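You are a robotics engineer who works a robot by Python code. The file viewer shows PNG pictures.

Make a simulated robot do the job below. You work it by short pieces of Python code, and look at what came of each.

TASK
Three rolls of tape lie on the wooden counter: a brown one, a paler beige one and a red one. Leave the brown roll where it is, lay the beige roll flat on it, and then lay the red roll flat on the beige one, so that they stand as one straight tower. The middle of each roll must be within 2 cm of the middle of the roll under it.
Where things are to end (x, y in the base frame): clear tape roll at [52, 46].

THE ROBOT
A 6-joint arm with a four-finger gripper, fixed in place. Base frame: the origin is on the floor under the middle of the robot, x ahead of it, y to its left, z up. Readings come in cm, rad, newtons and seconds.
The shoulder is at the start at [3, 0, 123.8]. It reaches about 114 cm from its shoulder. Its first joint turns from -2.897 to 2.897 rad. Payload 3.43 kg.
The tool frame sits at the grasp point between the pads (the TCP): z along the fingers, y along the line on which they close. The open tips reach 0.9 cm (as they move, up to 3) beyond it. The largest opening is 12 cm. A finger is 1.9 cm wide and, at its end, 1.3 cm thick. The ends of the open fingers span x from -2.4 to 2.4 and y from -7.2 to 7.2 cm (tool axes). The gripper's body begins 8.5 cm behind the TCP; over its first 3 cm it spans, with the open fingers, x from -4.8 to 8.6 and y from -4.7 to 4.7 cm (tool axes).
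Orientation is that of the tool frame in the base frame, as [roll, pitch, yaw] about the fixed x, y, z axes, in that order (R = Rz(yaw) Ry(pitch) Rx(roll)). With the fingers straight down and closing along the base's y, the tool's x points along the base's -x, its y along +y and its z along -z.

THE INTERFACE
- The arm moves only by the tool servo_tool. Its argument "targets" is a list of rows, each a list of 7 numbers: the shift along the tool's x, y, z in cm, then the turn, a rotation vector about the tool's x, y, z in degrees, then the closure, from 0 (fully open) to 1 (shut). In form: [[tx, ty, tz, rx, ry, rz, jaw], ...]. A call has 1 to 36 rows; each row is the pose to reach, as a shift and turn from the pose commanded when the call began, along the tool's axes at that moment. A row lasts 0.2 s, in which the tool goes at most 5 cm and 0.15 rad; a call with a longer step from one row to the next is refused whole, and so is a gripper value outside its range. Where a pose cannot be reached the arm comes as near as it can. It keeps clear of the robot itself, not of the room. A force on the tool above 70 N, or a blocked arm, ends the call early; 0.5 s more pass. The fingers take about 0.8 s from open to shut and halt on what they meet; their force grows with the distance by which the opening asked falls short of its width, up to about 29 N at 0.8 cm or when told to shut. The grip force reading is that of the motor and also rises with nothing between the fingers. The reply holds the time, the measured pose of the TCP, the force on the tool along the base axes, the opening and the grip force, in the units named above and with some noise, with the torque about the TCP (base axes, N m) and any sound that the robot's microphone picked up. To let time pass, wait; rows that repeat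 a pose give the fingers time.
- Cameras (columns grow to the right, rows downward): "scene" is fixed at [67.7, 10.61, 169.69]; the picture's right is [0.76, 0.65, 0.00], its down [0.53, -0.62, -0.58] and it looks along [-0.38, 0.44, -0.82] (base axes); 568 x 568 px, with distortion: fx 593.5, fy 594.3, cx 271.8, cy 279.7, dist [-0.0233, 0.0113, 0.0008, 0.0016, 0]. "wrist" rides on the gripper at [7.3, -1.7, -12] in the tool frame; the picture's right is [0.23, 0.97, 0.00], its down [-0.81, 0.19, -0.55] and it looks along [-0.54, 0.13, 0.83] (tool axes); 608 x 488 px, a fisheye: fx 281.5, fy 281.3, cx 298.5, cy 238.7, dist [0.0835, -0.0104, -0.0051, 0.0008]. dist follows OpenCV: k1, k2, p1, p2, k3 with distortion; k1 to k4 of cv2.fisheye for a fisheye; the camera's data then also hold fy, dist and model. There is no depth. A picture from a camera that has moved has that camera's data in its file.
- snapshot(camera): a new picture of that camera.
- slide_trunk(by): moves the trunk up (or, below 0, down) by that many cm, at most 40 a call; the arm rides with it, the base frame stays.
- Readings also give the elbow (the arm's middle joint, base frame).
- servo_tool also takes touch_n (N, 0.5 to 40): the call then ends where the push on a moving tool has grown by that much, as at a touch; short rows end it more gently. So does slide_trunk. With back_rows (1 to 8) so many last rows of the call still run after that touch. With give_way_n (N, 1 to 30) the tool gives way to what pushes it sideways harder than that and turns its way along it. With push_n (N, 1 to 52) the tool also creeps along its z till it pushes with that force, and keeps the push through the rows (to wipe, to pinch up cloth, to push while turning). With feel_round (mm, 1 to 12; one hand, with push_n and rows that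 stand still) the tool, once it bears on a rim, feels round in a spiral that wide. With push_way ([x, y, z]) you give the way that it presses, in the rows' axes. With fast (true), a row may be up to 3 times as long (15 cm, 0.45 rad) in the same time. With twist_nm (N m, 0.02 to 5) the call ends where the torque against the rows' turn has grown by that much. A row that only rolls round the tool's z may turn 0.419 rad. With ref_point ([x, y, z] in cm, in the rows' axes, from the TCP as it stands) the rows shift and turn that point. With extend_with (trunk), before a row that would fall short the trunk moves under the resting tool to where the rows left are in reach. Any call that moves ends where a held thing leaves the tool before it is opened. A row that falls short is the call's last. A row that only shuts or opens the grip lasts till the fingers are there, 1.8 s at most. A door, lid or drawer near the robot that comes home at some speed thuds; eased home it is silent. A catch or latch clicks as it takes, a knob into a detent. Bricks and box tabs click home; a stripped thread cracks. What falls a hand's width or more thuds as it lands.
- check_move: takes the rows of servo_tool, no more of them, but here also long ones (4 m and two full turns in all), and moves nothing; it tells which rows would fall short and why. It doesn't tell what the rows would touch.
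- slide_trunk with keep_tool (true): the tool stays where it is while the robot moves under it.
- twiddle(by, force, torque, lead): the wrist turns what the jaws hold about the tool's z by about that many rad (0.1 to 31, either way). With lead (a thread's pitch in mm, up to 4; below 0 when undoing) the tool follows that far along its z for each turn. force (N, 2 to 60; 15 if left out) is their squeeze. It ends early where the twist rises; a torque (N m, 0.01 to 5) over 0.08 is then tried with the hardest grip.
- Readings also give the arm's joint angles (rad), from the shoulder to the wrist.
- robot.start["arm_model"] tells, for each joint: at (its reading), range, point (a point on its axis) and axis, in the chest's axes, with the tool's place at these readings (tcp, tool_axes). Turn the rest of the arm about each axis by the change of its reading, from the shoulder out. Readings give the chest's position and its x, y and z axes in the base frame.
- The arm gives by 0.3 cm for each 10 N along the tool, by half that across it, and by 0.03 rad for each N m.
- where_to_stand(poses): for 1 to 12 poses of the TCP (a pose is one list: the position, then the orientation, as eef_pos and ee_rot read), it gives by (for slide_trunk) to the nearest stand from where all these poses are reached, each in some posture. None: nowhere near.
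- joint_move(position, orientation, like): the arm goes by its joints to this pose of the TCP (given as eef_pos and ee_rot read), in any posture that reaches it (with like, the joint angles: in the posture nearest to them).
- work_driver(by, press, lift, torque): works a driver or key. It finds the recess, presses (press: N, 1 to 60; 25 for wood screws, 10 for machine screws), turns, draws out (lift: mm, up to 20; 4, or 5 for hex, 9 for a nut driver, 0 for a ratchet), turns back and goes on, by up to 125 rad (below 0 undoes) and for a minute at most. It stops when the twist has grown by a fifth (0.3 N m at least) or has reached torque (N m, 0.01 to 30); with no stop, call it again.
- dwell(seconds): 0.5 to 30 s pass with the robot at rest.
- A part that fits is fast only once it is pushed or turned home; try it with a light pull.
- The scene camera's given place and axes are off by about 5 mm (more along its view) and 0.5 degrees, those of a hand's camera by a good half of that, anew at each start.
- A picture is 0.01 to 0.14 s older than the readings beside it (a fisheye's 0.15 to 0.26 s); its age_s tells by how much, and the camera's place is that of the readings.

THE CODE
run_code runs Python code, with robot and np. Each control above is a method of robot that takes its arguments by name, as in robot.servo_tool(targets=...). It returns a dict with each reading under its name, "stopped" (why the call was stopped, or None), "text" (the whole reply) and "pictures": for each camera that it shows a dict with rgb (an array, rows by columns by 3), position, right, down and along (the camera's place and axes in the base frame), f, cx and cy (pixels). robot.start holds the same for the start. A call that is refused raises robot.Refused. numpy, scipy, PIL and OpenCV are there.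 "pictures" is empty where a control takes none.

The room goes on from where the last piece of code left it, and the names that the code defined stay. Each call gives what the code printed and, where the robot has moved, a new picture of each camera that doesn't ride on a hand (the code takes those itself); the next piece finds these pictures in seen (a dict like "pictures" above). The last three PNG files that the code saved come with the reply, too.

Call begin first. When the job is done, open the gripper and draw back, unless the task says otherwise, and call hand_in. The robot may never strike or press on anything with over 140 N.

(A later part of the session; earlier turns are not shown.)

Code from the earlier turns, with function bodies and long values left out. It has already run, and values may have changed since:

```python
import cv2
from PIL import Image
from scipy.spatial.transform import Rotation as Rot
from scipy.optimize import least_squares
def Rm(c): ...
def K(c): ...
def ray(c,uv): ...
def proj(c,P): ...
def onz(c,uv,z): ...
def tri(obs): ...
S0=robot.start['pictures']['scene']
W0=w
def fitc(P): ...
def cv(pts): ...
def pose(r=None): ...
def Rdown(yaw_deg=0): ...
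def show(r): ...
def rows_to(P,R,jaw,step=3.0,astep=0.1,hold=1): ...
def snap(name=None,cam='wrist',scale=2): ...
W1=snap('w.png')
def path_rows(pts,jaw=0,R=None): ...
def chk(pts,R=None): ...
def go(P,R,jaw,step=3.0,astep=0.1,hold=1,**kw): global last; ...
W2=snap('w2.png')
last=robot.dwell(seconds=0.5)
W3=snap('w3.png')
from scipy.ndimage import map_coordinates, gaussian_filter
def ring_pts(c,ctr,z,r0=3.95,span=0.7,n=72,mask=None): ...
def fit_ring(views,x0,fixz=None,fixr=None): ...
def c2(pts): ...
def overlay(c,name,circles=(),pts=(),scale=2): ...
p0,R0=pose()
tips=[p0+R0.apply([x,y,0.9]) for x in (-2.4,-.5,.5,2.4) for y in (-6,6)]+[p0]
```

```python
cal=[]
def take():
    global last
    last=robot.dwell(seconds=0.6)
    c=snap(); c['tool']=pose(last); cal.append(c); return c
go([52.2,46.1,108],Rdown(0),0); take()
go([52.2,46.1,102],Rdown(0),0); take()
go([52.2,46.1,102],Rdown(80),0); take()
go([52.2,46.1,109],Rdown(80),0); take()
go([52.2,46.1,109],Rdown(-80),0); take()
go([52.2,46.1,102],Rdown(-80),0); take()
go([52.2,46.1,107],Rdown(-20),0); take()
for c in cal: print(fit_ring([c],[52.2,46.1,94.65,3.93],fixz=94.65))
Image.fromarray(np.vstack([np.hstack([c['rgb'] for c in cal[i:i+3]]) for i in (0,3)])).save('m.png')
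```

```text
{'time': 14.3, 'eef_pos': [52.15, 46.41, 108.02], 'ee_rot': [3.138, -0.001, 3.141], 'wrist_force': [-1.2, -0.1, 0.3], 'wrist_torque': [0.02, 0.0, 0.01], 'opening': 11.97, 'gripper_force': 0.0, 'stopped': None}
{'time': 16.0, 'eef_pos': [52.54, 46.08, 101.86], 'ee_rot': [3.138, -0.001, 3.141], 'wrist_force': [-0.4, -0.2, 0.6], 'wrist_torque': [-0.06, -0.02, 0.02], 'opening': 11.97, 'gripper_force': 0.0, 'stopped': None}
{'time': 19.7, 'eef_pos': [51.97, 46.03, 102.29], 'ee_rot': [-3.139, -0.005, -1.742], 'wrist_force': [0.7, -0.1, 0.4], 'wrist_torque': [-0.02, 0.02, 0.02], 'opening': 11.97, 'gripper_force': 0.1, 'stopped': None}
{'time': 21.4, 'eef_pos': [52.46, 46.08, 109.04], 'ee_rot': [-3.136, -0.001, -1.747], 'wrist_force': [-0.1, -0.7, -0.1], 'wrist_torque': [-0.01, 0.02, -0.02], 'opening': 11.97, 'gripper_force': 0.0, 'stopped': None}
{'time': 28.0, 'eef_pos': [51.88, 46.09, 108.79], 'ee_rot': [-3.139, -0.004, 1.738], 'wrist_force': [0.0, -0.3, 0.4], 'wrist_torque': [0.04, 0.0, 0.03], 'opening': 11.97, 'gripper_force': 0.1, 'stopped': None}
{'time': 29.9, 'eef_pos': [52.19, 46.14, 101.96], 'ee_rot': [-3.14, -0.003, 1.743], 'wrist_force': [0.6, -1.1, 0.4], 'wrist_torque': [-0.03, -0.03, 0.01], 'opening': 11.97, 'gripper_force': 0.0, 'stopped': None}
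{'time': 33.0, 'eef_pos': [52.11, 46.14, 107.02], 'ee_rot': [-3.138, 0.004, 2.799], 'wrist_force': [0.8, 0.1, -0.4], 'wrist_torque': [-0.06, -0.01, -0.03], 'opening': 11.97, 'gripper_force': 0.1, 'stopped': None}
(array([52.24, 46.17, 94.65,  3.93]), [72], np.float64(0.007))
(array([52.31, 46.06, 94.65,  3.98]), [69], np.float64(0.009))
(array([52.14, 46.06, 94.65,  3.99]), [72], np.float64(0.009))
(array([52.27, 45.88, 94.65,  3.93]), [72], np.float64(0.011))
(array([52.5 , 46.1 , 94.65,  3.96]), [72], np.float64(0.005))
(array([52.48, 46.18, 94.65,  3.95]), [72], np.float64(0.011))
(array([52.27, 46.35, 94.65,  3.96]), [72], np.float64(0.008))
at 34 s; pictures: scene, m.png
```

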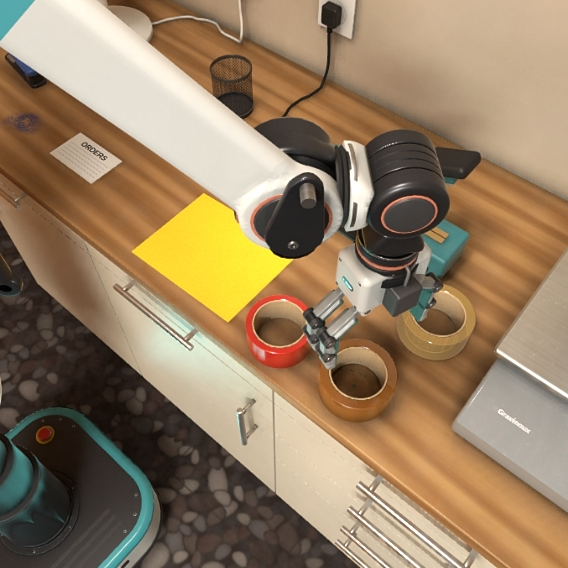

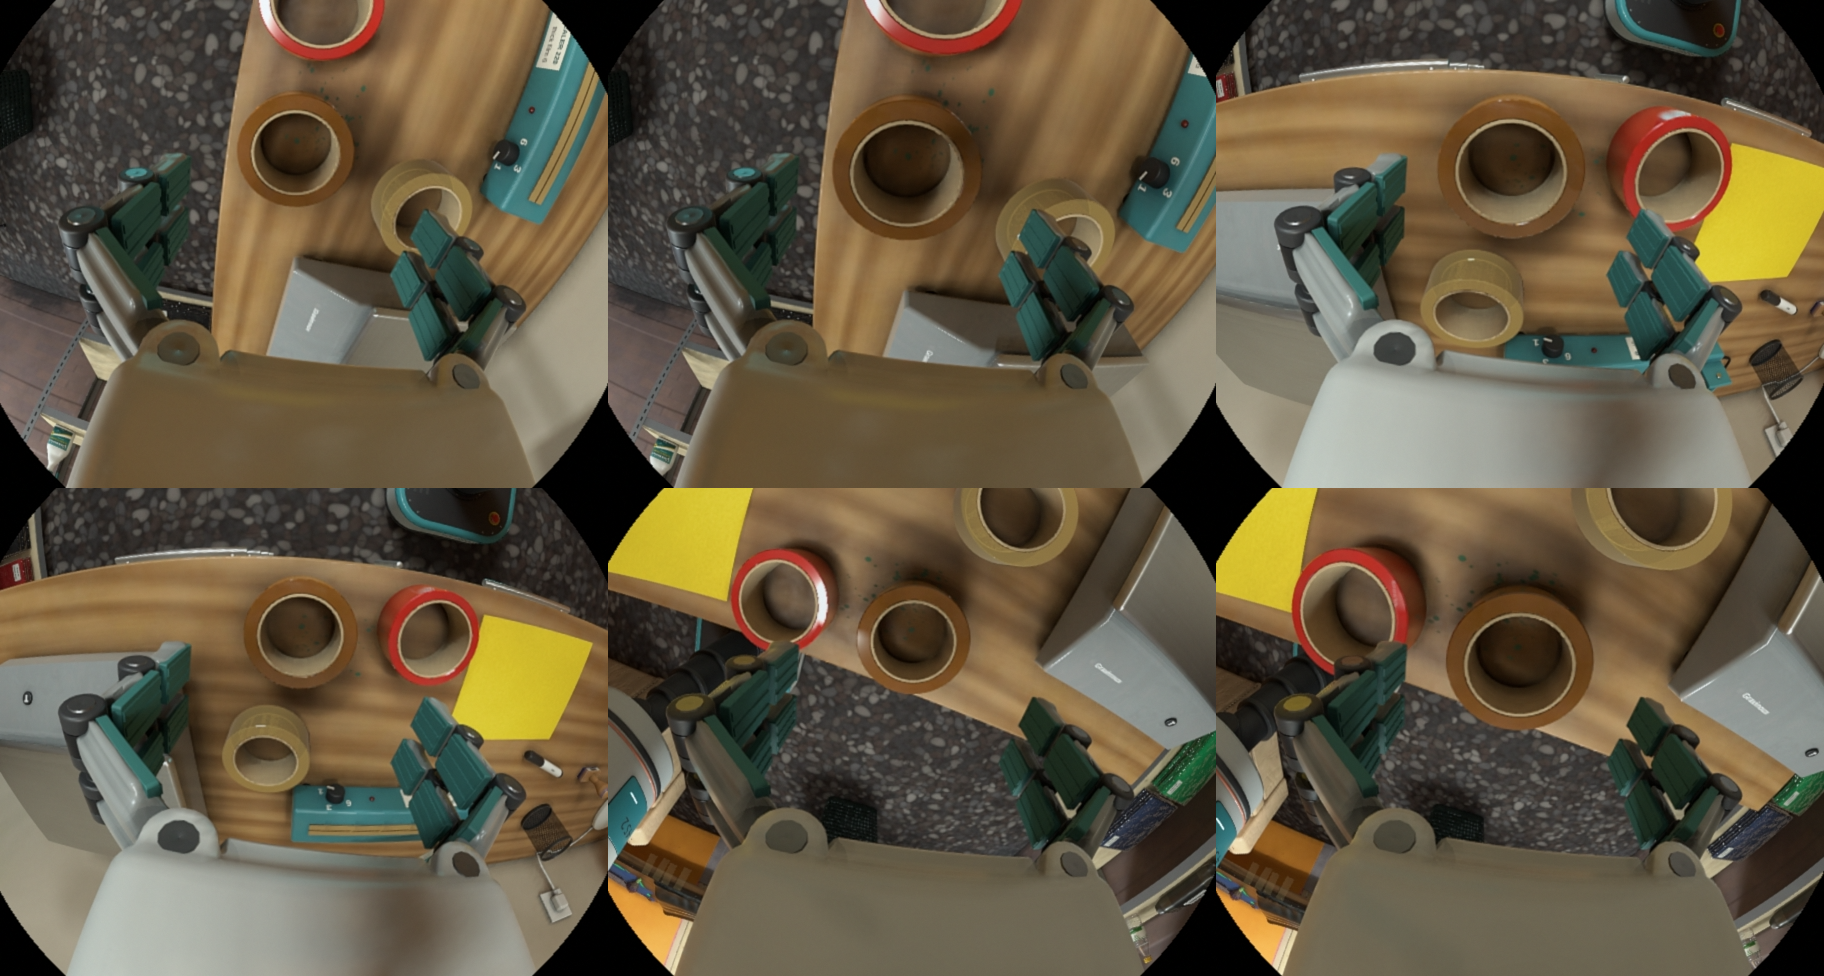

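```python
p0,R0=pose()
c=cal[-1]
Rct=R0.inv().as_matrix()@Rm(c); pct=R0.inv().apply(c['position']-p0); print(pct,Rct.T)
def corr(c,q):
    # q: shift and turn of the camera in its own axes
    d=dict(c); M=Rm(c); d['position']=c['position']+M@q[:3]; M2=M@Rot.from_rotvec(q[3:6]).as_matrix()
    d['right'],d['down'],d['along']=M2.T; return d
views=[W1,W2,W3]+cal
rings={'brown':[52.3,46.1],'beige':[55.6,61.7],'red':[38.8,45.15]}
data=[]
for i,c in enumerate(views):
    for j,(n,xy) in enumerate(rings.items()):
        try:
            x,npt,e=fit_ring([c],[*xy,94.65,3.94],fixz=94.65,fixr=3.94)
        except Exception as ex: continue
        if npt[0]>=45 and e<0.05:
            data.append((i,j,ring_pts(c,x[:2],94.65,3.94,0.25))); print(i,n,x,npt,e)
def res(q):
    out=[]
    for i,j,p in data:
        c=corr(views[i],q[:6]); out.append((np.linalg.norm(onz(c,p,q[12])[:,:2]-q[6+2*j:8+2*j],axis=1)-q[13])*1.5)
    return np.r_[np.concatenate(out),q[:3]/0.3,q[3:6]/0.005]
s=least_squares(res,np.r_[np.zeros(6),np.ravel(list(rings.values())),94.65,3.94],loss='soft_l1',f_scale=0.3)
Q=s.x[:6]; print(s.x.round(3))
for q in (np.zeros(6),Q):
    ct=dict(cal[-1]); ct['position']=pct; ct['right'],ct['down'],ct['along']=Rct.T; ct=corr(ct,q)
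    print(onz(ct,c2([(380,313),(380,384),(377,417),(376,474),(853,419),(822,470),(808,503),(781,551)]),0.9).round(2))
```

```text
[  7.43735769  -1.58011556 -12.08221194] [[ 0.22996619  0.97314928 -0.00180551]
 [-0.81141559  0.19065841 -0.55253718]
 [-0.53733471  0.12854433  0.83348643]]
0 brown [52.17 46.12 94.65  3.94] [72] 0.025
0 red [38.71 45.16 94.65  3.94] [72] 0.015
1 brown [52.31 46.11 94.65  3.94] [72] 0.01
1 beige [55.65 61.71 94.65  3.94] [56] 0.012
2 brown [52.16 46.06 94.65  3.94] [72] 0.021
2 beige [55.52 61.72 94.65  3.94] [60] 0.013
3 brown [52.24 46.17 94.65  3.94] [72] 0.011
3 beige [55.57 61.75 94.65  3.94] [60] 0.018
4 brown [52.32 46.04 94.65  3.94] [69] 0.036
5 brown [52.14 46.05 94.65  3.94] [72] 0.043
5 red [38.45 45.06 94.65  3.94] [68] 0.034
6 brown [52.27 45.88 94.65  3.94] [72] 0.01
6 beige [55.64 61.49 94.65  3.94] [71] 0.012
6 red [38.76 44.91 94.65  3.94] [72] 0.009
7 brown [52.5  46.1  94.65  3.94] [72] 0.017
7 red [38.88 45.1  94.65  3.94] [58] 0.024
8 brown [52.48 46.19 94.65  3.94] [72] 0.013
8 red [38.88 45.2  94.65  3.94] [54] 0.016
9 brown [52.27 46.35 94.65  3.94] [72] 0.013
9 beige [55.62 62.05 94.65  3.94] [68] 0.016
[-1.7300e-01 -1.5000e-02 -4.0000e-03 -7.0000e-03  1.0000e-03 -1.0000e-03
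  5.2367e+01  4.6032e+01  5.5706e+01  6.1595e+01  3.8896e+01  4.5029e+01
  9.4899e+01  3.9260e+00]
[[ 2.55 -5.85  0.9 ]
 [ 0.62 -5.74  0.9 ]
 [-0.38 -5.79  0.9 ]
 [-2.25 -5.78  0.9 ]
 [ 2.54  6.77  0.9 ]
 [ 0.8   6.6   0.9 ]
 [-0.37  6.7   0.9 ]
 [-2.29  6.66  0.9 ]]
[[ 2.43 -5.99  0.9 ]
 [ 0.49 -5.89  0.9 ]
 [-0.52 -5.94  0.9 ]
 [-2.41 -5.93  0.9 ]
 [ 2.43  6.65  0.9 ]
 [ 0.68  6.5   0.9 ]
 [-0.51  6.6   0.9 ]
 [-2.44  6.57  0.9 ]]
at 34 s; pictures: none, as the robot has not moved
```

```python
cmd=[pose()[0],Rdown(-20)]
def rows_cmd(P,R,jaw,step,astep,hold):
    p0,R0=cmd
    d=R0.inv().apply(np.array(P,float)-p0); rv=(R0.inv()*R).as_rotvec()
    n=int(max(1,np.ceil(np.linalg.norm(d)/step),np.ceil(np.linalg.norm(rv)/astep)))
    rows=[[*(d*i/n),*np.degrees(rv*i/n),jaw] for i in range(1,n+1)]
    rows+=[rows[-1]]*hold
    return [[float(x) for x in r] for r in rows]
def mv(P,R,jaw,step=2.0,astep=0.08,hold=2,**kw):
    global last,cmd
    rows=rows_cmd(P,R,jaw,step,astep,hold)
    t=robot.check_move(targets=rows)['text']
    if not t.startswith('every row'): raise RuntimeError(t)
    last=robot.servo_tool(targets=rows,**kw); show(last)
    cmd=[np.array(P,float),R] if not last['stopped'] else [pose()[0],R]
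    return last
def look(name=None):
    global last
    last=robot.dwell(seconds=0.5)
    c=corr(snap(name),Q); return c
def intool(P):
    p,R=pose(); return R.inv().apply(np.array(P,float)-p).round(2)
mv([55.7,61.55,107],Rdown(-20),0)
mv([55.7,61.55,99],Rdown(-20),0)
c=look('w.png'); show(last)
x,n,e=fit_ring([c],[55.7,61.6,94.85,3.93],fixr=3.93); print(x,n,e,intool(x[:3]))
```

```text
{'time': 35.7, 'eef_pos': [55.67, 61.83, 107.11], 'ee_rot': [-3.135, 0.003, 2.796], 'wrist_force': [-0.3, -0.7, -0.2], 'wrist_torque': [0.01, 0.0, 0.01], 'opening': 11.97, 'gripper_force': 0.1, 'stopped': None}
{'time': 37.3, 'eef_pos': [55.59, 61.64, 99.12], 'ee_rot': [-3.135, 0.003, 2.796], 'wrist_force': [-0.3, -0.1, 0.0], 'wrist_torque': [0.0, -0.02, 0.02], 'opening': 11.97, 'gripper_force': 0.1, 'stopped': None}
{'time': 37.8, 'eef_pos': [55.62, 61.65, 99.1], 'ee_rot': [-3.135, 0.003, 2.796], 'wrist_force': [-0.7, 0.1, -0.4], 'wrist_torque': [-0.02, -0.01, 0.04], 'opening': 11.97, 'gripper_force': 0.0, 'stopped': None}
[55.67 61.58 94.86  3.93] [62] 0.01 [-0.06 -0.02  4.24]
at 38 s; pictures: scene, w.png
```

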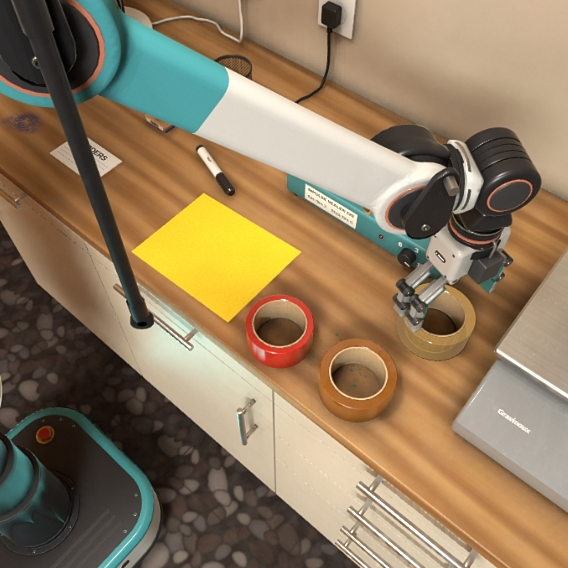

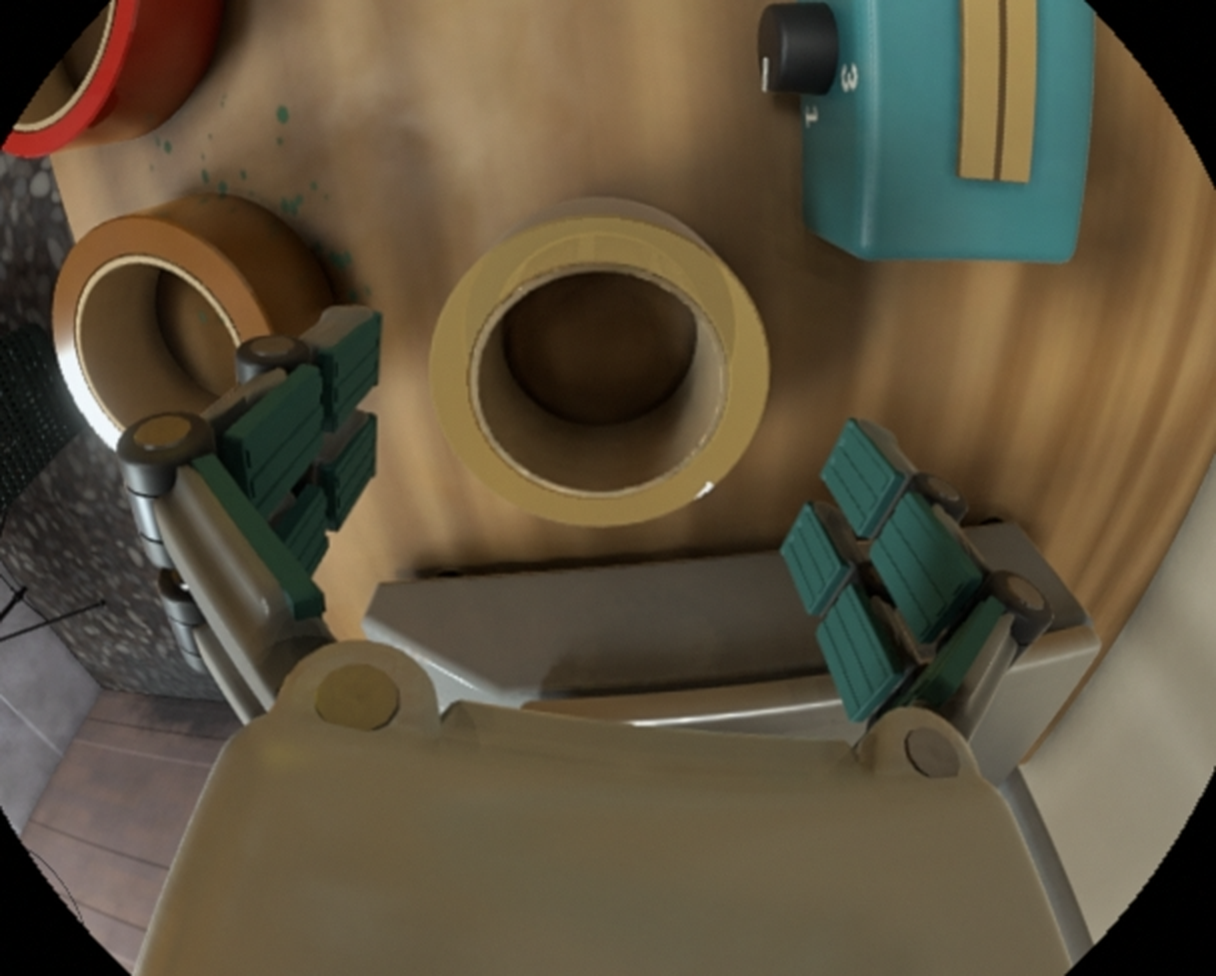

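```python
mv([55.72,61.5,92.6],Rdown(-20),0,step=0.5,touch_n=5)
c=look('w.png'); print(last['text'])
x,n,e=fit_ring([c],[55.7,61.6,94.85,3.93],fixr=3.93); print(x,n,e,intool(x[:3]))
```

```text
{'time': 40.9, 'eef_pos': [55.74, 61.49, 92.66], 'ee_rot': [-3.135, 0.003, 2.796], 'wrist_force': [0.1, 0.5, 0.2], 'wrist_torque': [0.01, 0.01, -0.01], 'opening': 11.97, 'gripper_force': 0.2, 'stopped': None}
time: 41.4
eef_pos: [55.74, 61.5, 92.67]
ee_rot: [-3.135, 0.003, 2.796]
wrist_force: [0.2, 0.3, 0.2]
mean force: [-0.09, -0.68, 0.22]
wrist_torque: [0.0, 0.0, -0.02]
opening: 11.97
gripper_force: 0.1
joint angles: [-0.864, 1.379, 0.0, 2.255, -0.003, 1.569, 1.21]
elbow: [29.73, 31.07, 141.6]
trunk travel left (down, up): [-32.5, 21.5]
chest position: [0.42, 0.42, 133.69]
chest axes: [[1.0, 0.0, -0.0031], [0.0, 1.0, -0.0038], [0.0031, 0.0038, 1.0]]
[55.67 61.54 95.    3.93] [58] 0.019 [ 0.07 -0.   -2.33]
at 41 s; pictures: scene, w.png
```

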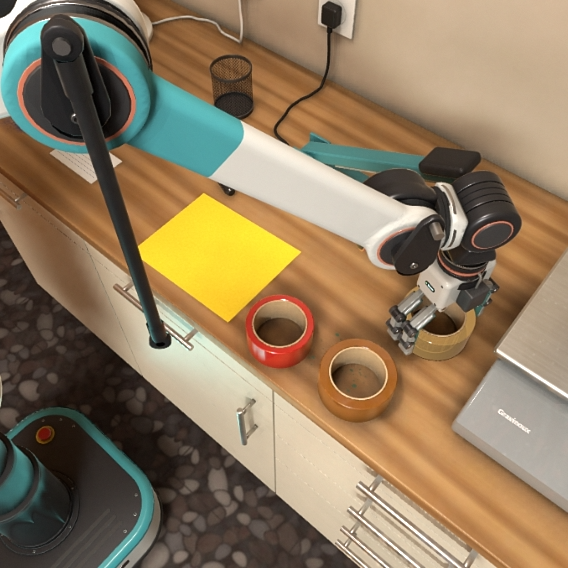

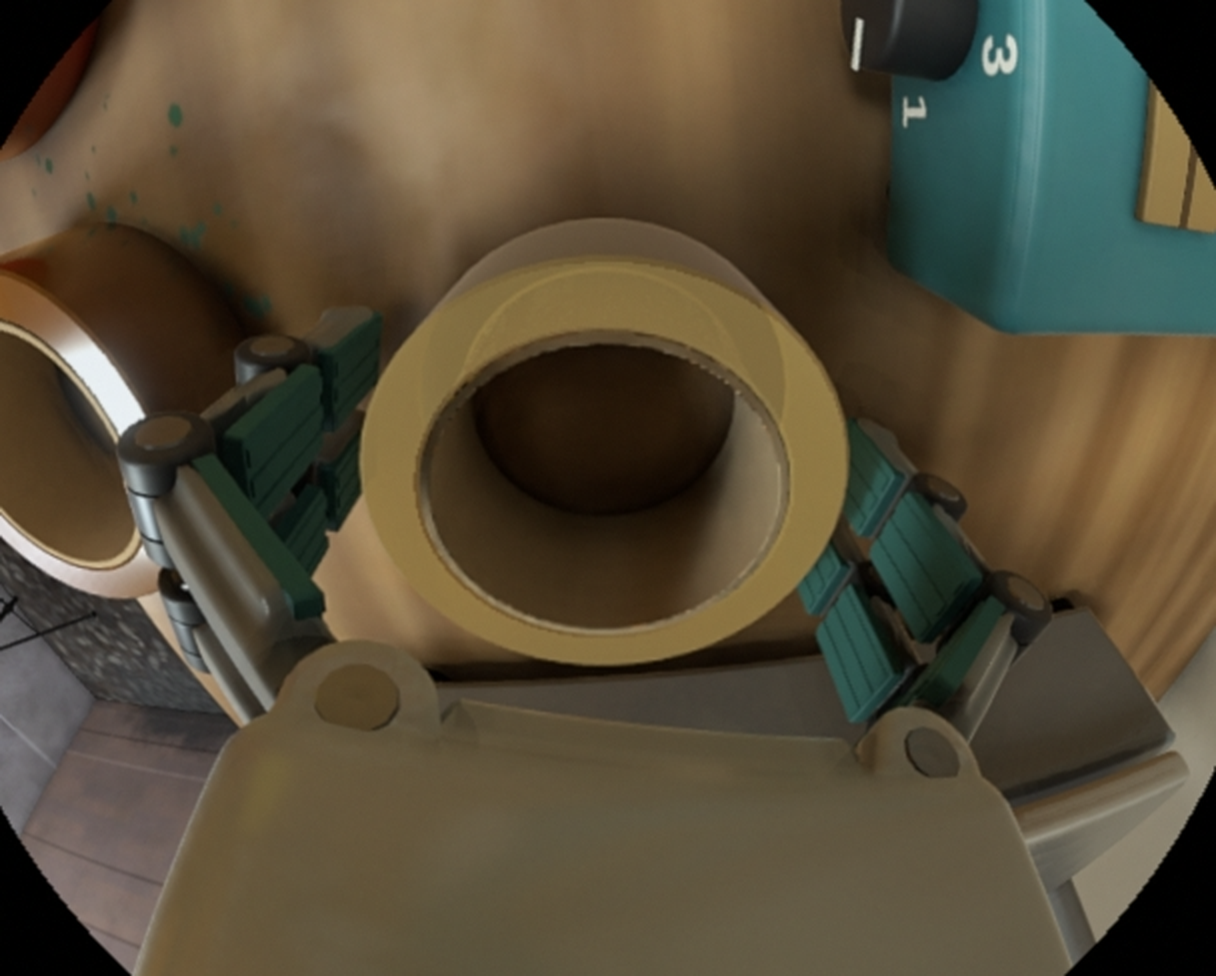

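```python
last=robot.servo_tool(targets=[[0,0,0,0,0,0,j] for j in (0.06,0.12,0.18,0.22,0.22,0.22)]); show(last)
JAW=0.22
if last['gripper_force']>15:
    mv([55.72,61.5,94.8],Rdown(-20),JAW,step=0.5)
c=look('w.png'); print(last['text'])
p,R=pose()
x,n,e=fit_ring([c],[p[0],p[1],p[2]+2.3,3.93],fixr=3.93); print(x,n,e,intool(x[:3]))
```

```text
{'time': 43.4, 'eef_pos': [55.86, 61.45, 92.66], 'ee_rot': [-3.135, 0.005, 2.796], 'wrist_force': [-0.6, -0.3, 0.2], 'wrist_torque': [-0.07, -0.02, -0.02], 'opening': 10.34, 'gripper_force': 28.5, 'stopped': None}
{'time': 44.9, 'eef_pos': [55.81, 61.56, 94.83], 'ee_rot': [-3.137, 0.005, 2.796], 'wrist_force': [0.2, 0.0, -1.2], 'wrist_torque': [0.0, 0.03, -0.03], 'opening': 10.34, 'gripper_force': 28.3, 'stopped': None}
time: 45.4
eef_pos: [55.8, 61.56, 94.81]
ee_rot: [-3.137, 0.005, 2.796]
wrist_force: [-0.1, 0.5, -2.1]
mean force: [0.29, 0.18, -1.49]
wrist_torque: [0.01, 0.0, -0.02]
opening: 10.34
gripper_force: 27.7
joint angles: [-0.864, 1.337, 0.0, 2.241, -0.005, 1.567, 1.21]
elbow: [29.33, 30.75, 143.68]
trunk travel left (down, up): [-32.5, 21.5]
chest position: [0.44, 0.44, 133.69]
chest axes: [[1.0, 0.0, -0.0033], [0.0, 1.0, -0.004], [0.0033, 0.004, 1.0]]
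[55.62 61.7  97.14  3.93] [65] 0.049 [ 0.21  0.06 -2.33]
at 45 s; pictures: scene, w.png
```

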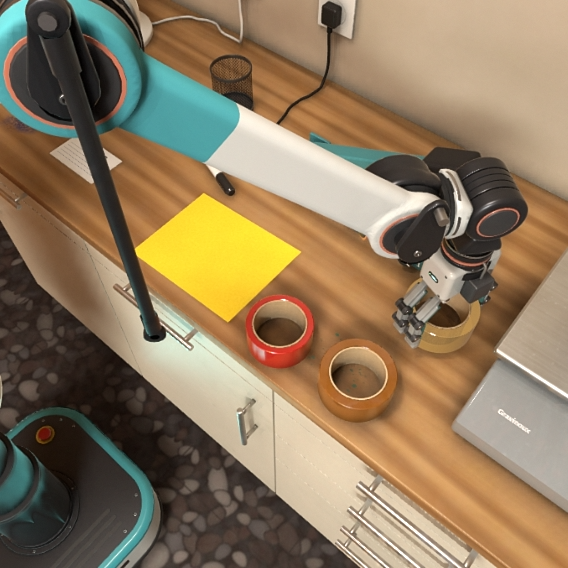

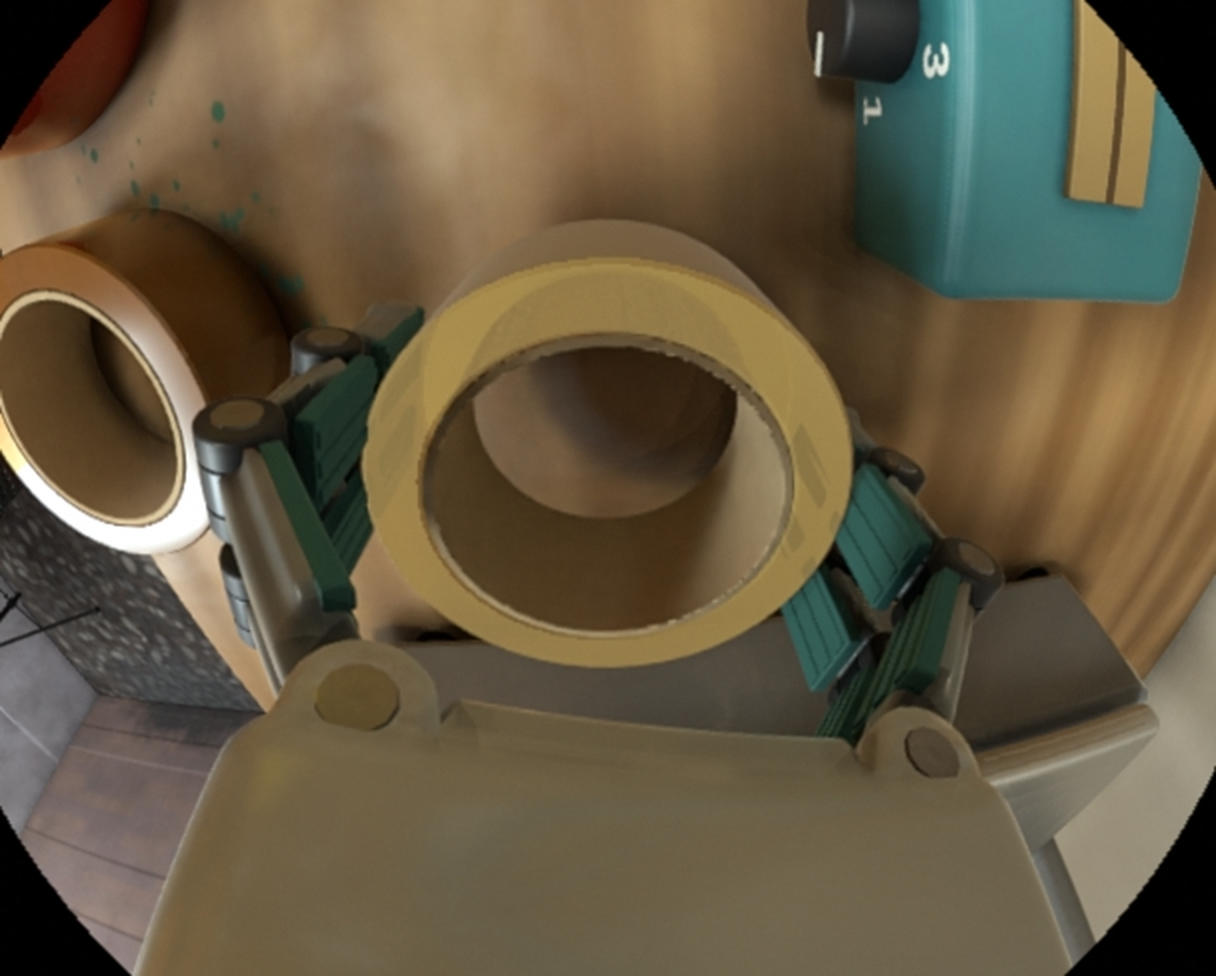

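```python
mv([55.72,61.5,101.5],Rdown(-20),JAW,step=1.5,hold=0)
mv([52.4,46.0,101.5],Rdown(-20),JAW,step=1.5)
mv([52.4,46.0,99.2],Rdown(-20),JAW,step=0.8)
c=look('w.png'); print(last['text'])
p,R=pose()
x,n,e=fit_ring([c],[p[0],p[1],p[2]+2.3,3.93],fixr=3.93); print(x,n,e,intool(x[:3]))
overlay(c,'w.png',[(52.37,46.03,94.9,3.93),(52.37,46.03,94.9,5.37)])
```

```text
{'time': 46.8, 'eef_pos': [55.67, 61.51, 101.59], 'ee_rot': [-3.137, 0.005, 2.796], 'wrist_force': [-0.7, 0.6, -1.5], 'wrist_torque': [-0.01, -0.01, -0.03], 'opening': 10.34, 'gripper_force': 28.2, 'stopped': None}
{'time': 49.8, 'eef_pos': [52.36, 46.06, 101.55], 'ee_rot': [-3.135, 0.005, 2.796], 'wrist_force': [-0.1, -0.2, -1.9], 'wrist_torque': [-0.03, 0.0, -0.05], 'opening': 10.34, 'gripper_force': 28.2, 'stopped': None}
{'time': 51.0, 'eef_pos': [52.6, 46.03, 99.13], 'ee_rot': [-3.137, 0.005, 2.796], 'wrist_force': [-0.3, 0.4, -2.2], 'wrist_torque': [0.01, 0.01, 0.02], 'opening': 10.34, 'gripper_force': 27.8, 'stopped': None}
time: 51.5
eef_pos: [52.6, 46.04, 99.11]
ee_rot: [-3.137, 0.005, 2.796]
wrist_force: [-0.7, -0.1, -2.7]
mean force: [-0.3, -0.21, -2.34]
wrist_torque: [-0.01, -0.02, -0.01]
opening: 10.34
gripper_force: 28.5
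joint angles: [-0.75, 1.021, 0.0, 2.545, -0.005, 1.567, 1.096]
elbow: [28.81, 24.33, 155.71]
trunk travel left (down, up): [-32.5, 21.5]
chest position: [0.46, 0.48, 133.76]
chest axes: [[1.0, 0.0, -0.0031], [0.0, 1.0, -0.0032], [0.0031, 0.0032, 1.0]]
[ 52.34  46.04 101.46   3.93] [65] 0.029 [ 0.23 -0.1  -2.35]
at 52 s; pictures: scene, w.png
```

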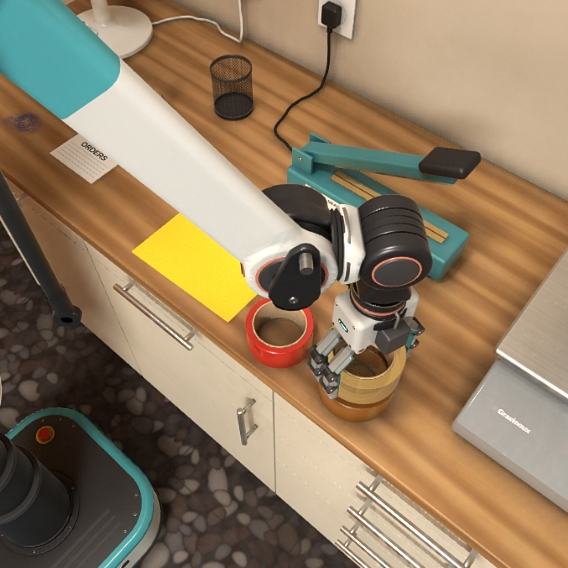

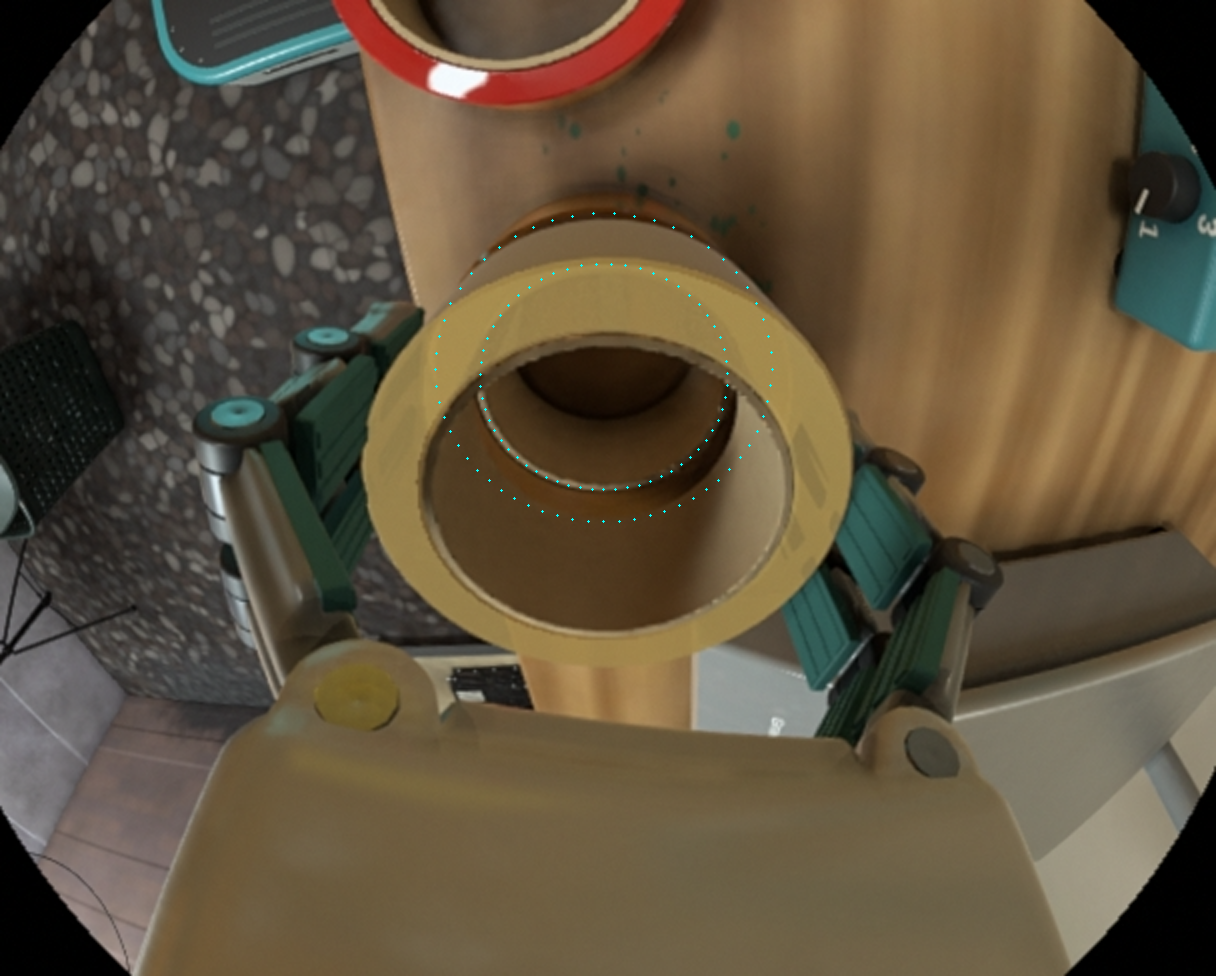

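```python
mv([52.35,46.0,97.0],Rdown(-20),JAW,step=0.12,touch_n=3)
print(last['text'])
last=robot.dwell(seconds=0.5); print(last['text'])
```

```text
{'time': 55.6, 'eef_pos': [52.58, 46.07, 97.36], 'ee_rot': [-3.135, 0.005, 2.796], 'wrist_force': [0.6, -0.3, -1.1], 'wrist_torque': [-0.02, 0.0, 0.03], 'opening': 10.34, 'gripper_force': 28.5, 'stopped': "stopped in row 18: the force on the tool changed by as much as was asked; the commanded pose now lies on the row's line, as far along as the tool got"}
time: 55.6
eef_pos: [52.58, 46.07, 97.36]
ee_rot: [-3.135, 0.005, 2.796]
wrist_force: [0.6, -0.3, -1.1]
wrist_torque: [-0.02, 0.0, 0.03]
opening: 10.34
gripper_force: 28.5
joint angles: [-0.752, 1.056, 0.0, 2.566, -0.007, 1.569, 1.098]
elbow: [29.46, 24.94, 154.32]
joints allow a turn about the tool's z of: [1.92, -4.014]
trunk travel left (down, up): [-32.5, 21.5]
chest position: [0.46, 0.47, 133.76]
chest axes: [[1.0, 0.0, -0.003], [0.0, 1.0, -0.0031], [0.003, 0.0031, 1.0]]
stopped in row 18: the force on the tool changed by as much as was asked; the commanded pose now lies on the row's line, as far along as the tool got
time: 56.1
eef_pos: [52.57, 46.07, 97.36]
ee_rot: [-3.135, 0.005, 2.796]
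wrist_force: [0.4, -0.9, -0.7]
mean force: [0.15, -0.18, -1.22]
wrist_torque: [-0.03, 0.03, -0.01]
opening: 10.34
gripper_force: 28.3
joint angles: [-0.752, 1.056, 0.0, 2.566, -0.007, 1.569, 1.096]
elbow: [29.46, 24.94, 154.32]
trunk travel left (down, up): [-32.5, 21.5]
chest position: [0.46, 0.48, 133.76]
chest axes: [[1.0, 0.0, -0.003], [0.0, 1.0, -0.0031], [0.003, 0.0031, 1.0]]
at 56 s; pictures: scene
```

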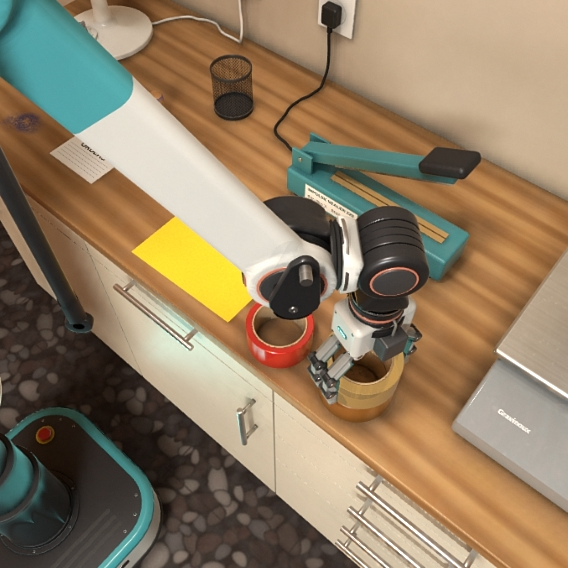

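```python
last=robot.servo_tool(targets=[[0,0,0.06,0,0,0,JAW]]*3); show(last)
last=robot.servo_tool(targets=[[0,0,0,0,0,0,j] for j in (0.17,0.13,0.08,0.03,0,0,0)]); show(last)
cmd=[np.array([52.36,46.0,97.33]),Rdown(-20)]
assert last['opening']>11.7
mv([52.4,46.0,103],Rdown(-20),0,step=0.7,hold=0,touch_n=5)
mv([52.4,46.0,108],Rdown(-20),0)
c=look('w.png')
print(fit_ring([c],[52.4,46,99.7,3.93],fixr=3.93))
```

```text
{'time': 56.8, 'eef_pos': [52.57, 46.07, 97.36], 'ee_rot': [-3.135, 0.005, 2.796], 'wrist_force': [0.2, -0.7, -0.9], 'wrist_torque': [-0.02, 0.03, 0.04], 'opening': 10.34, 'gripper_force': 28.0, 'stopped': None}
{'time': 59.2, 'eef_pos': [52.44, 46.06, 97.28], 'ee_rot': [-3.139, 0.002, 2.8], 'wrist_force': [-0.4, -0.5, 0.4], 'wrist_torque': [0.0, 0.01, -0.01], 'opening': 12.02, 'gripper_force': 0.1, 'stopped': None}
{'time': 61.8, 'eef_pos': [52.45, 45.92, 102.88], 'ee_rot': [-3.139, 0.003, 2.797], 'wrist_force': [0.4, -0.6, -0.1], 'wrist_torque': [0.0, -0.01, -0.01], 'opening': 12.02, 'gripper_force': 0.1, 'stopped': None}
{'time': 63.0, 'eef_pos': [52.4, 46.11, 107.93], 'ee_rot': [-3.139, 0.003, 2.797], 'wrist_force': [-0.3, 0.6, 0.3], 'wrist_torque': [0.02, -0.01, 0.06], 'opening': 12.02, 'gripper_force': 0.0, 'stopped': None}
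(array([52.38, 46.13, 99.59,  3.93]), [61], np.float64(0.008))
at 63 s; pictures: scene, w.png
```

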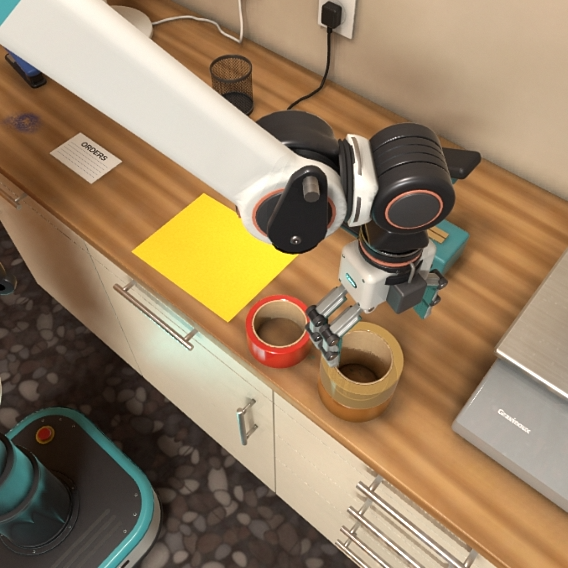

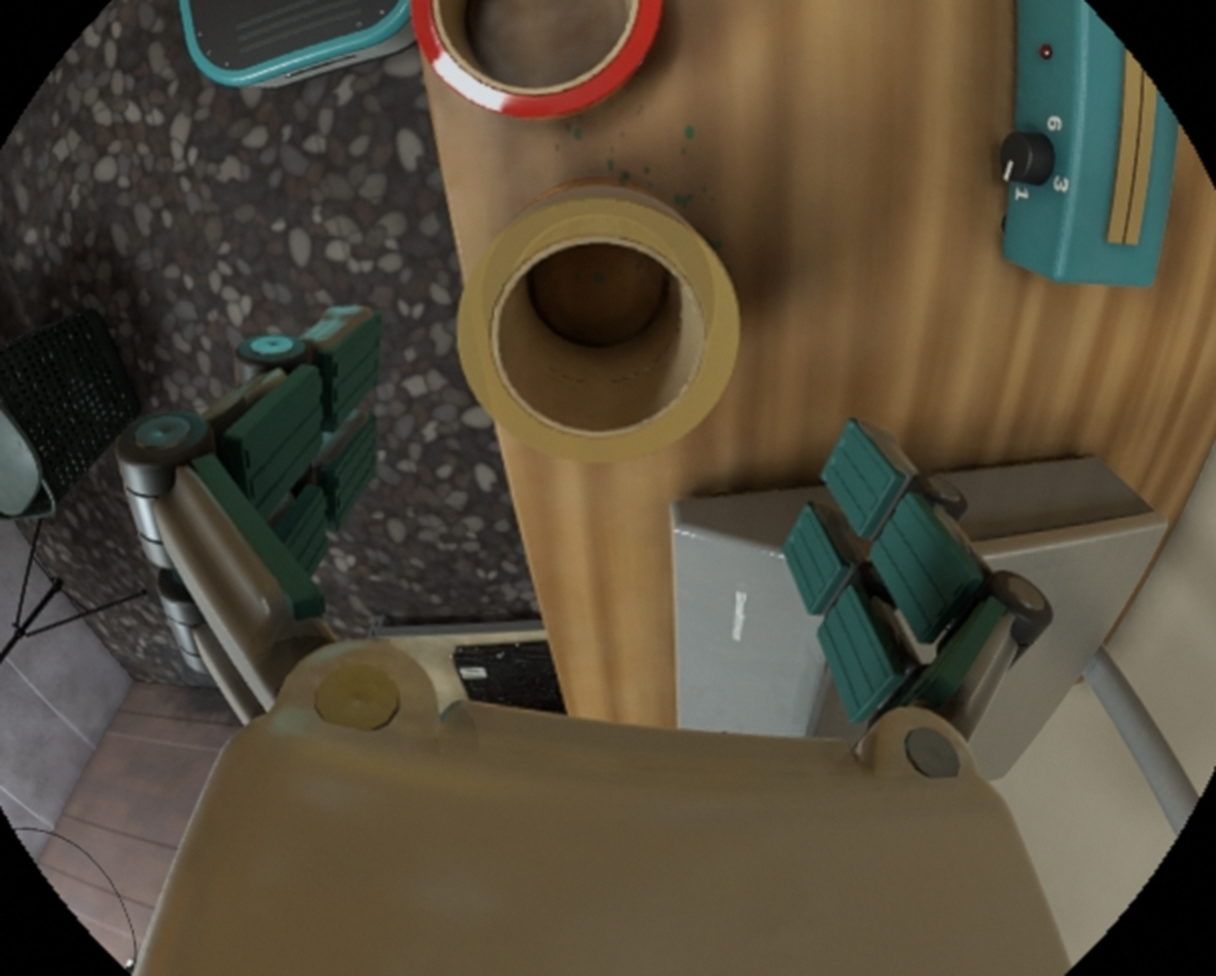

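```python
mv([38.9,45.0,108],Rdown(0),0)
mv([38.9,45.0,99.5],Rdown(0),0,step=1.0,touch_n=5)
c=look('w.png'); print(last['text'])
x,n,e=fit_ring([c],[38.9,45.03,94.85,3.93],fixr=3.93); print(x,n,e,intool(x[:3]))
```

```text
{'time': 65.4, 'eef_pos': [39.07, 44.99, 107.87], 'ee_rot': [-3.14, 0.005, -3.139], 'wrist_force': [0.7, 0.4, 0.4], 'wrist_torque': [0.05, 0.03, 0.02], 'opening': 12.02, 'gripper_force': 0.1, 'stopped': None}
{'time': 69.4, 'eef_pos': [38.91, 45.01, 99.52], 'ee_rot': [-3.14, 0.005, -3.139], 'wrist_force': [0.5, 0.4, 0.5], 'wrist_torque': [-0.01, 0.01, 0.01], 'opening': 12.02, 'gripper_force': 0.1, 'stopped': None}
time: 69.9
eef_pos: [38.91, 45.01, 99.52]
ee_rot: [-3.14, 0.005, -3.139]
wrist_force: [0.3, 0.5, 0.6]
mean force: [0.24, 0.33, -0.24]
wrist_torque: [0.03, -0.02, -0.01]
opening: 12.02
gripper_force: 0.0
joint angles: [-0.897, 0.901, 0.0, 2.756, -0.003, 1.566, 0.894]
elbow: [23.32, 25.75, 159.7]
trunk travel left (down, up): [-32.5, 21.5]
chest position: [0.36, 0.41, 133.74]
chest axes: [[1.0, 0.0, -0.0023], [0.0, 1.0, -0.003], [0.0023, 0.003, 1.0]]
[38.89 44.97 94.96  3.93] [72] 0.01 [ 0.04 -0.03  4.56]
at 70 s; pictures: scene, w.png
```

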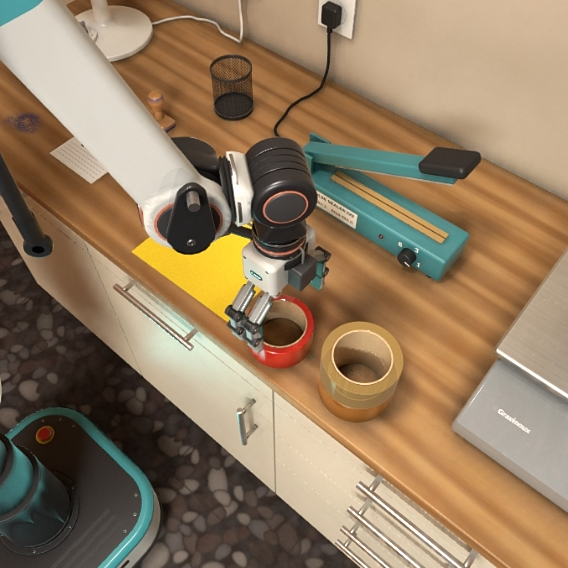

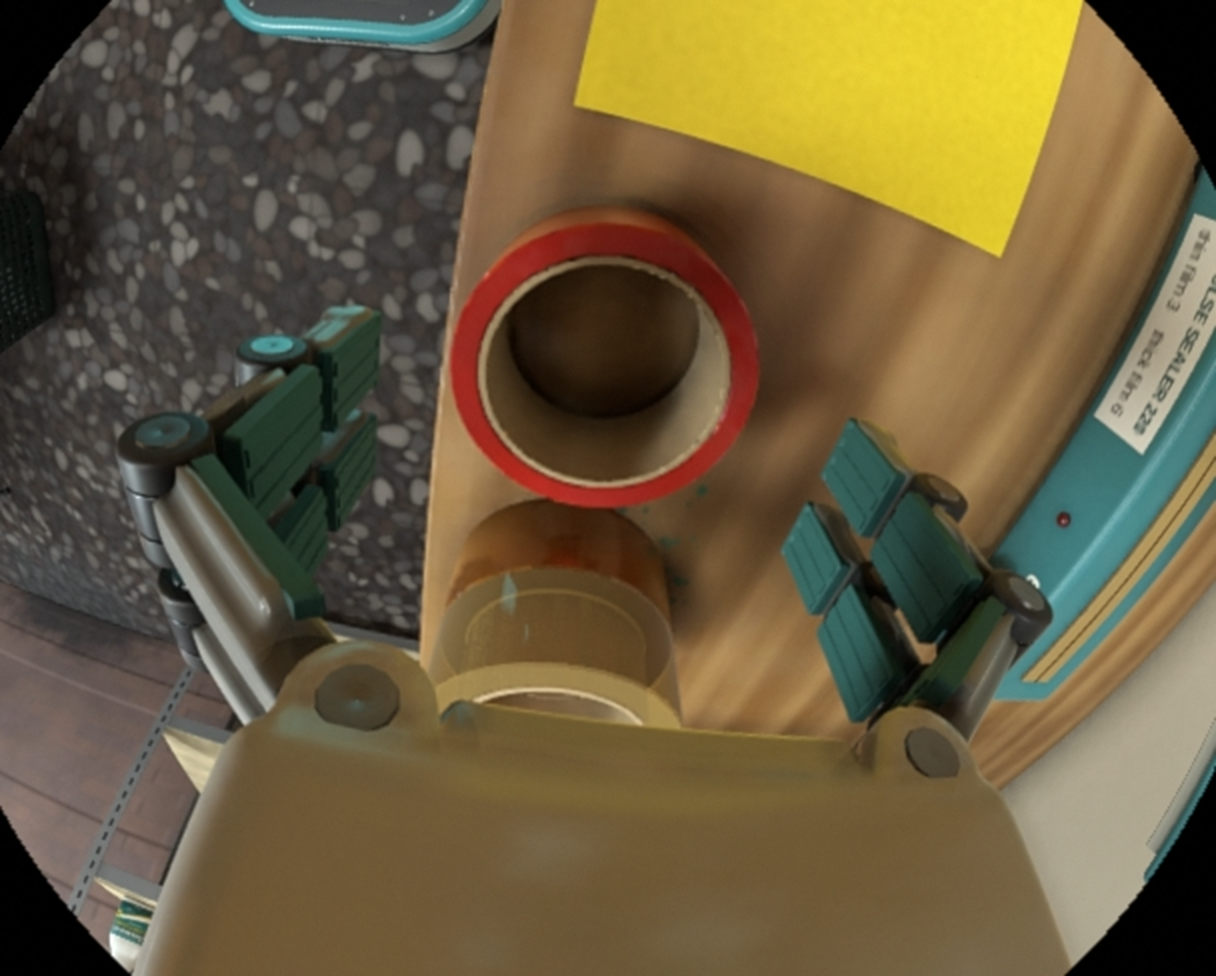

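```python
mv([38.9,44.95,92.8],Rdown(0),0,step=0.5,touch_n=5)
assert not last['stopped']
zpick=last['eef_pos'][2]
JAW=0.29
last=robot.servo_tool(targets=[[0,0,0,0,0,0,j] for j in (0.07,0.13,0.19,0.24,JAW,JAW,JAW)]); show(last)
if last['gripper_force']>15:
    mv([38.9,44.95,95],Rdown(0),JAW,step=0.5)
c=look('w.png'); print(last['text'])
p,R=pose()
x,n,e=fit_ring([c],[p[0],p[1],p[2]+2.2,3.93],fixr=3.93); print(x,n,e,intool(x[:3]))
```

```text
{'time': 73.3, 'eef_pos': [39.02, 44.86, 92.77], 'ee_rot': [-3.14, 0.005, -3.139], 'wrist_force': [0.7, 1.0, 0.1], 'wrist_torque': [0.03, 0.0, -0.03], 'opening': 12.02, 'gripper_force': 0.1, 'stopped': None}
{'time': 75.7, 'eef_pos': [39.07, 44.83, 92.8], 'ee_rot': [-3.139, 0.002, -3.137], 'wrist_force': [0.3, -0.6, 2.6], 'wrist_torque': [0.12, -0.1, 0.01], 'opening': 9.53, 'gripper_force': 28.9, 'stopped': None}
{'time': 77.2, 'eef_pos': [38.97, 44.96, 94.91], 'ee_rot': [-3.137, 0.0, -3.137], 'wrist_force': [0.7, 0.9, -1.3], 'wrist_torque': [-0.03, 0.02, 0.02], 'opening': 9.53, 'gripper_force': 28.4, 'stopped': None}
time: 77.7
eef_pos: [38.97, 44.95, 94.92]
ee_rot: [-3.137, 0.0, -3.137]
wrist_force: [-0.5, 0.2, -1.3]
mean force: [-0.44, 0.53, -1.25]
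wrist_torque: [0.0, 0.03, 0.03]
opening: 9.53
gripper_force: 28.8
joint angles: [-0.895, 1.007, 0.0, 2.824, -0.003, 1.571, 0.892]
elbow: [24.96, 27.51, 155.92]
trunk travel left (down, up): [-32.5, 21.5]
chest position: [0.37, 0.43, 133.74]
chest axes: [[1.0, 0.0, -0.0024], [0.0, 1.0, -0.0032], [0.0024, 0.0032, 1.0]]
[38.86 44.98 97.17  3.93] [57] 0.021 [ 0.11  0.02 -2.25]
at 78 s; pictures: scene, w.png
```

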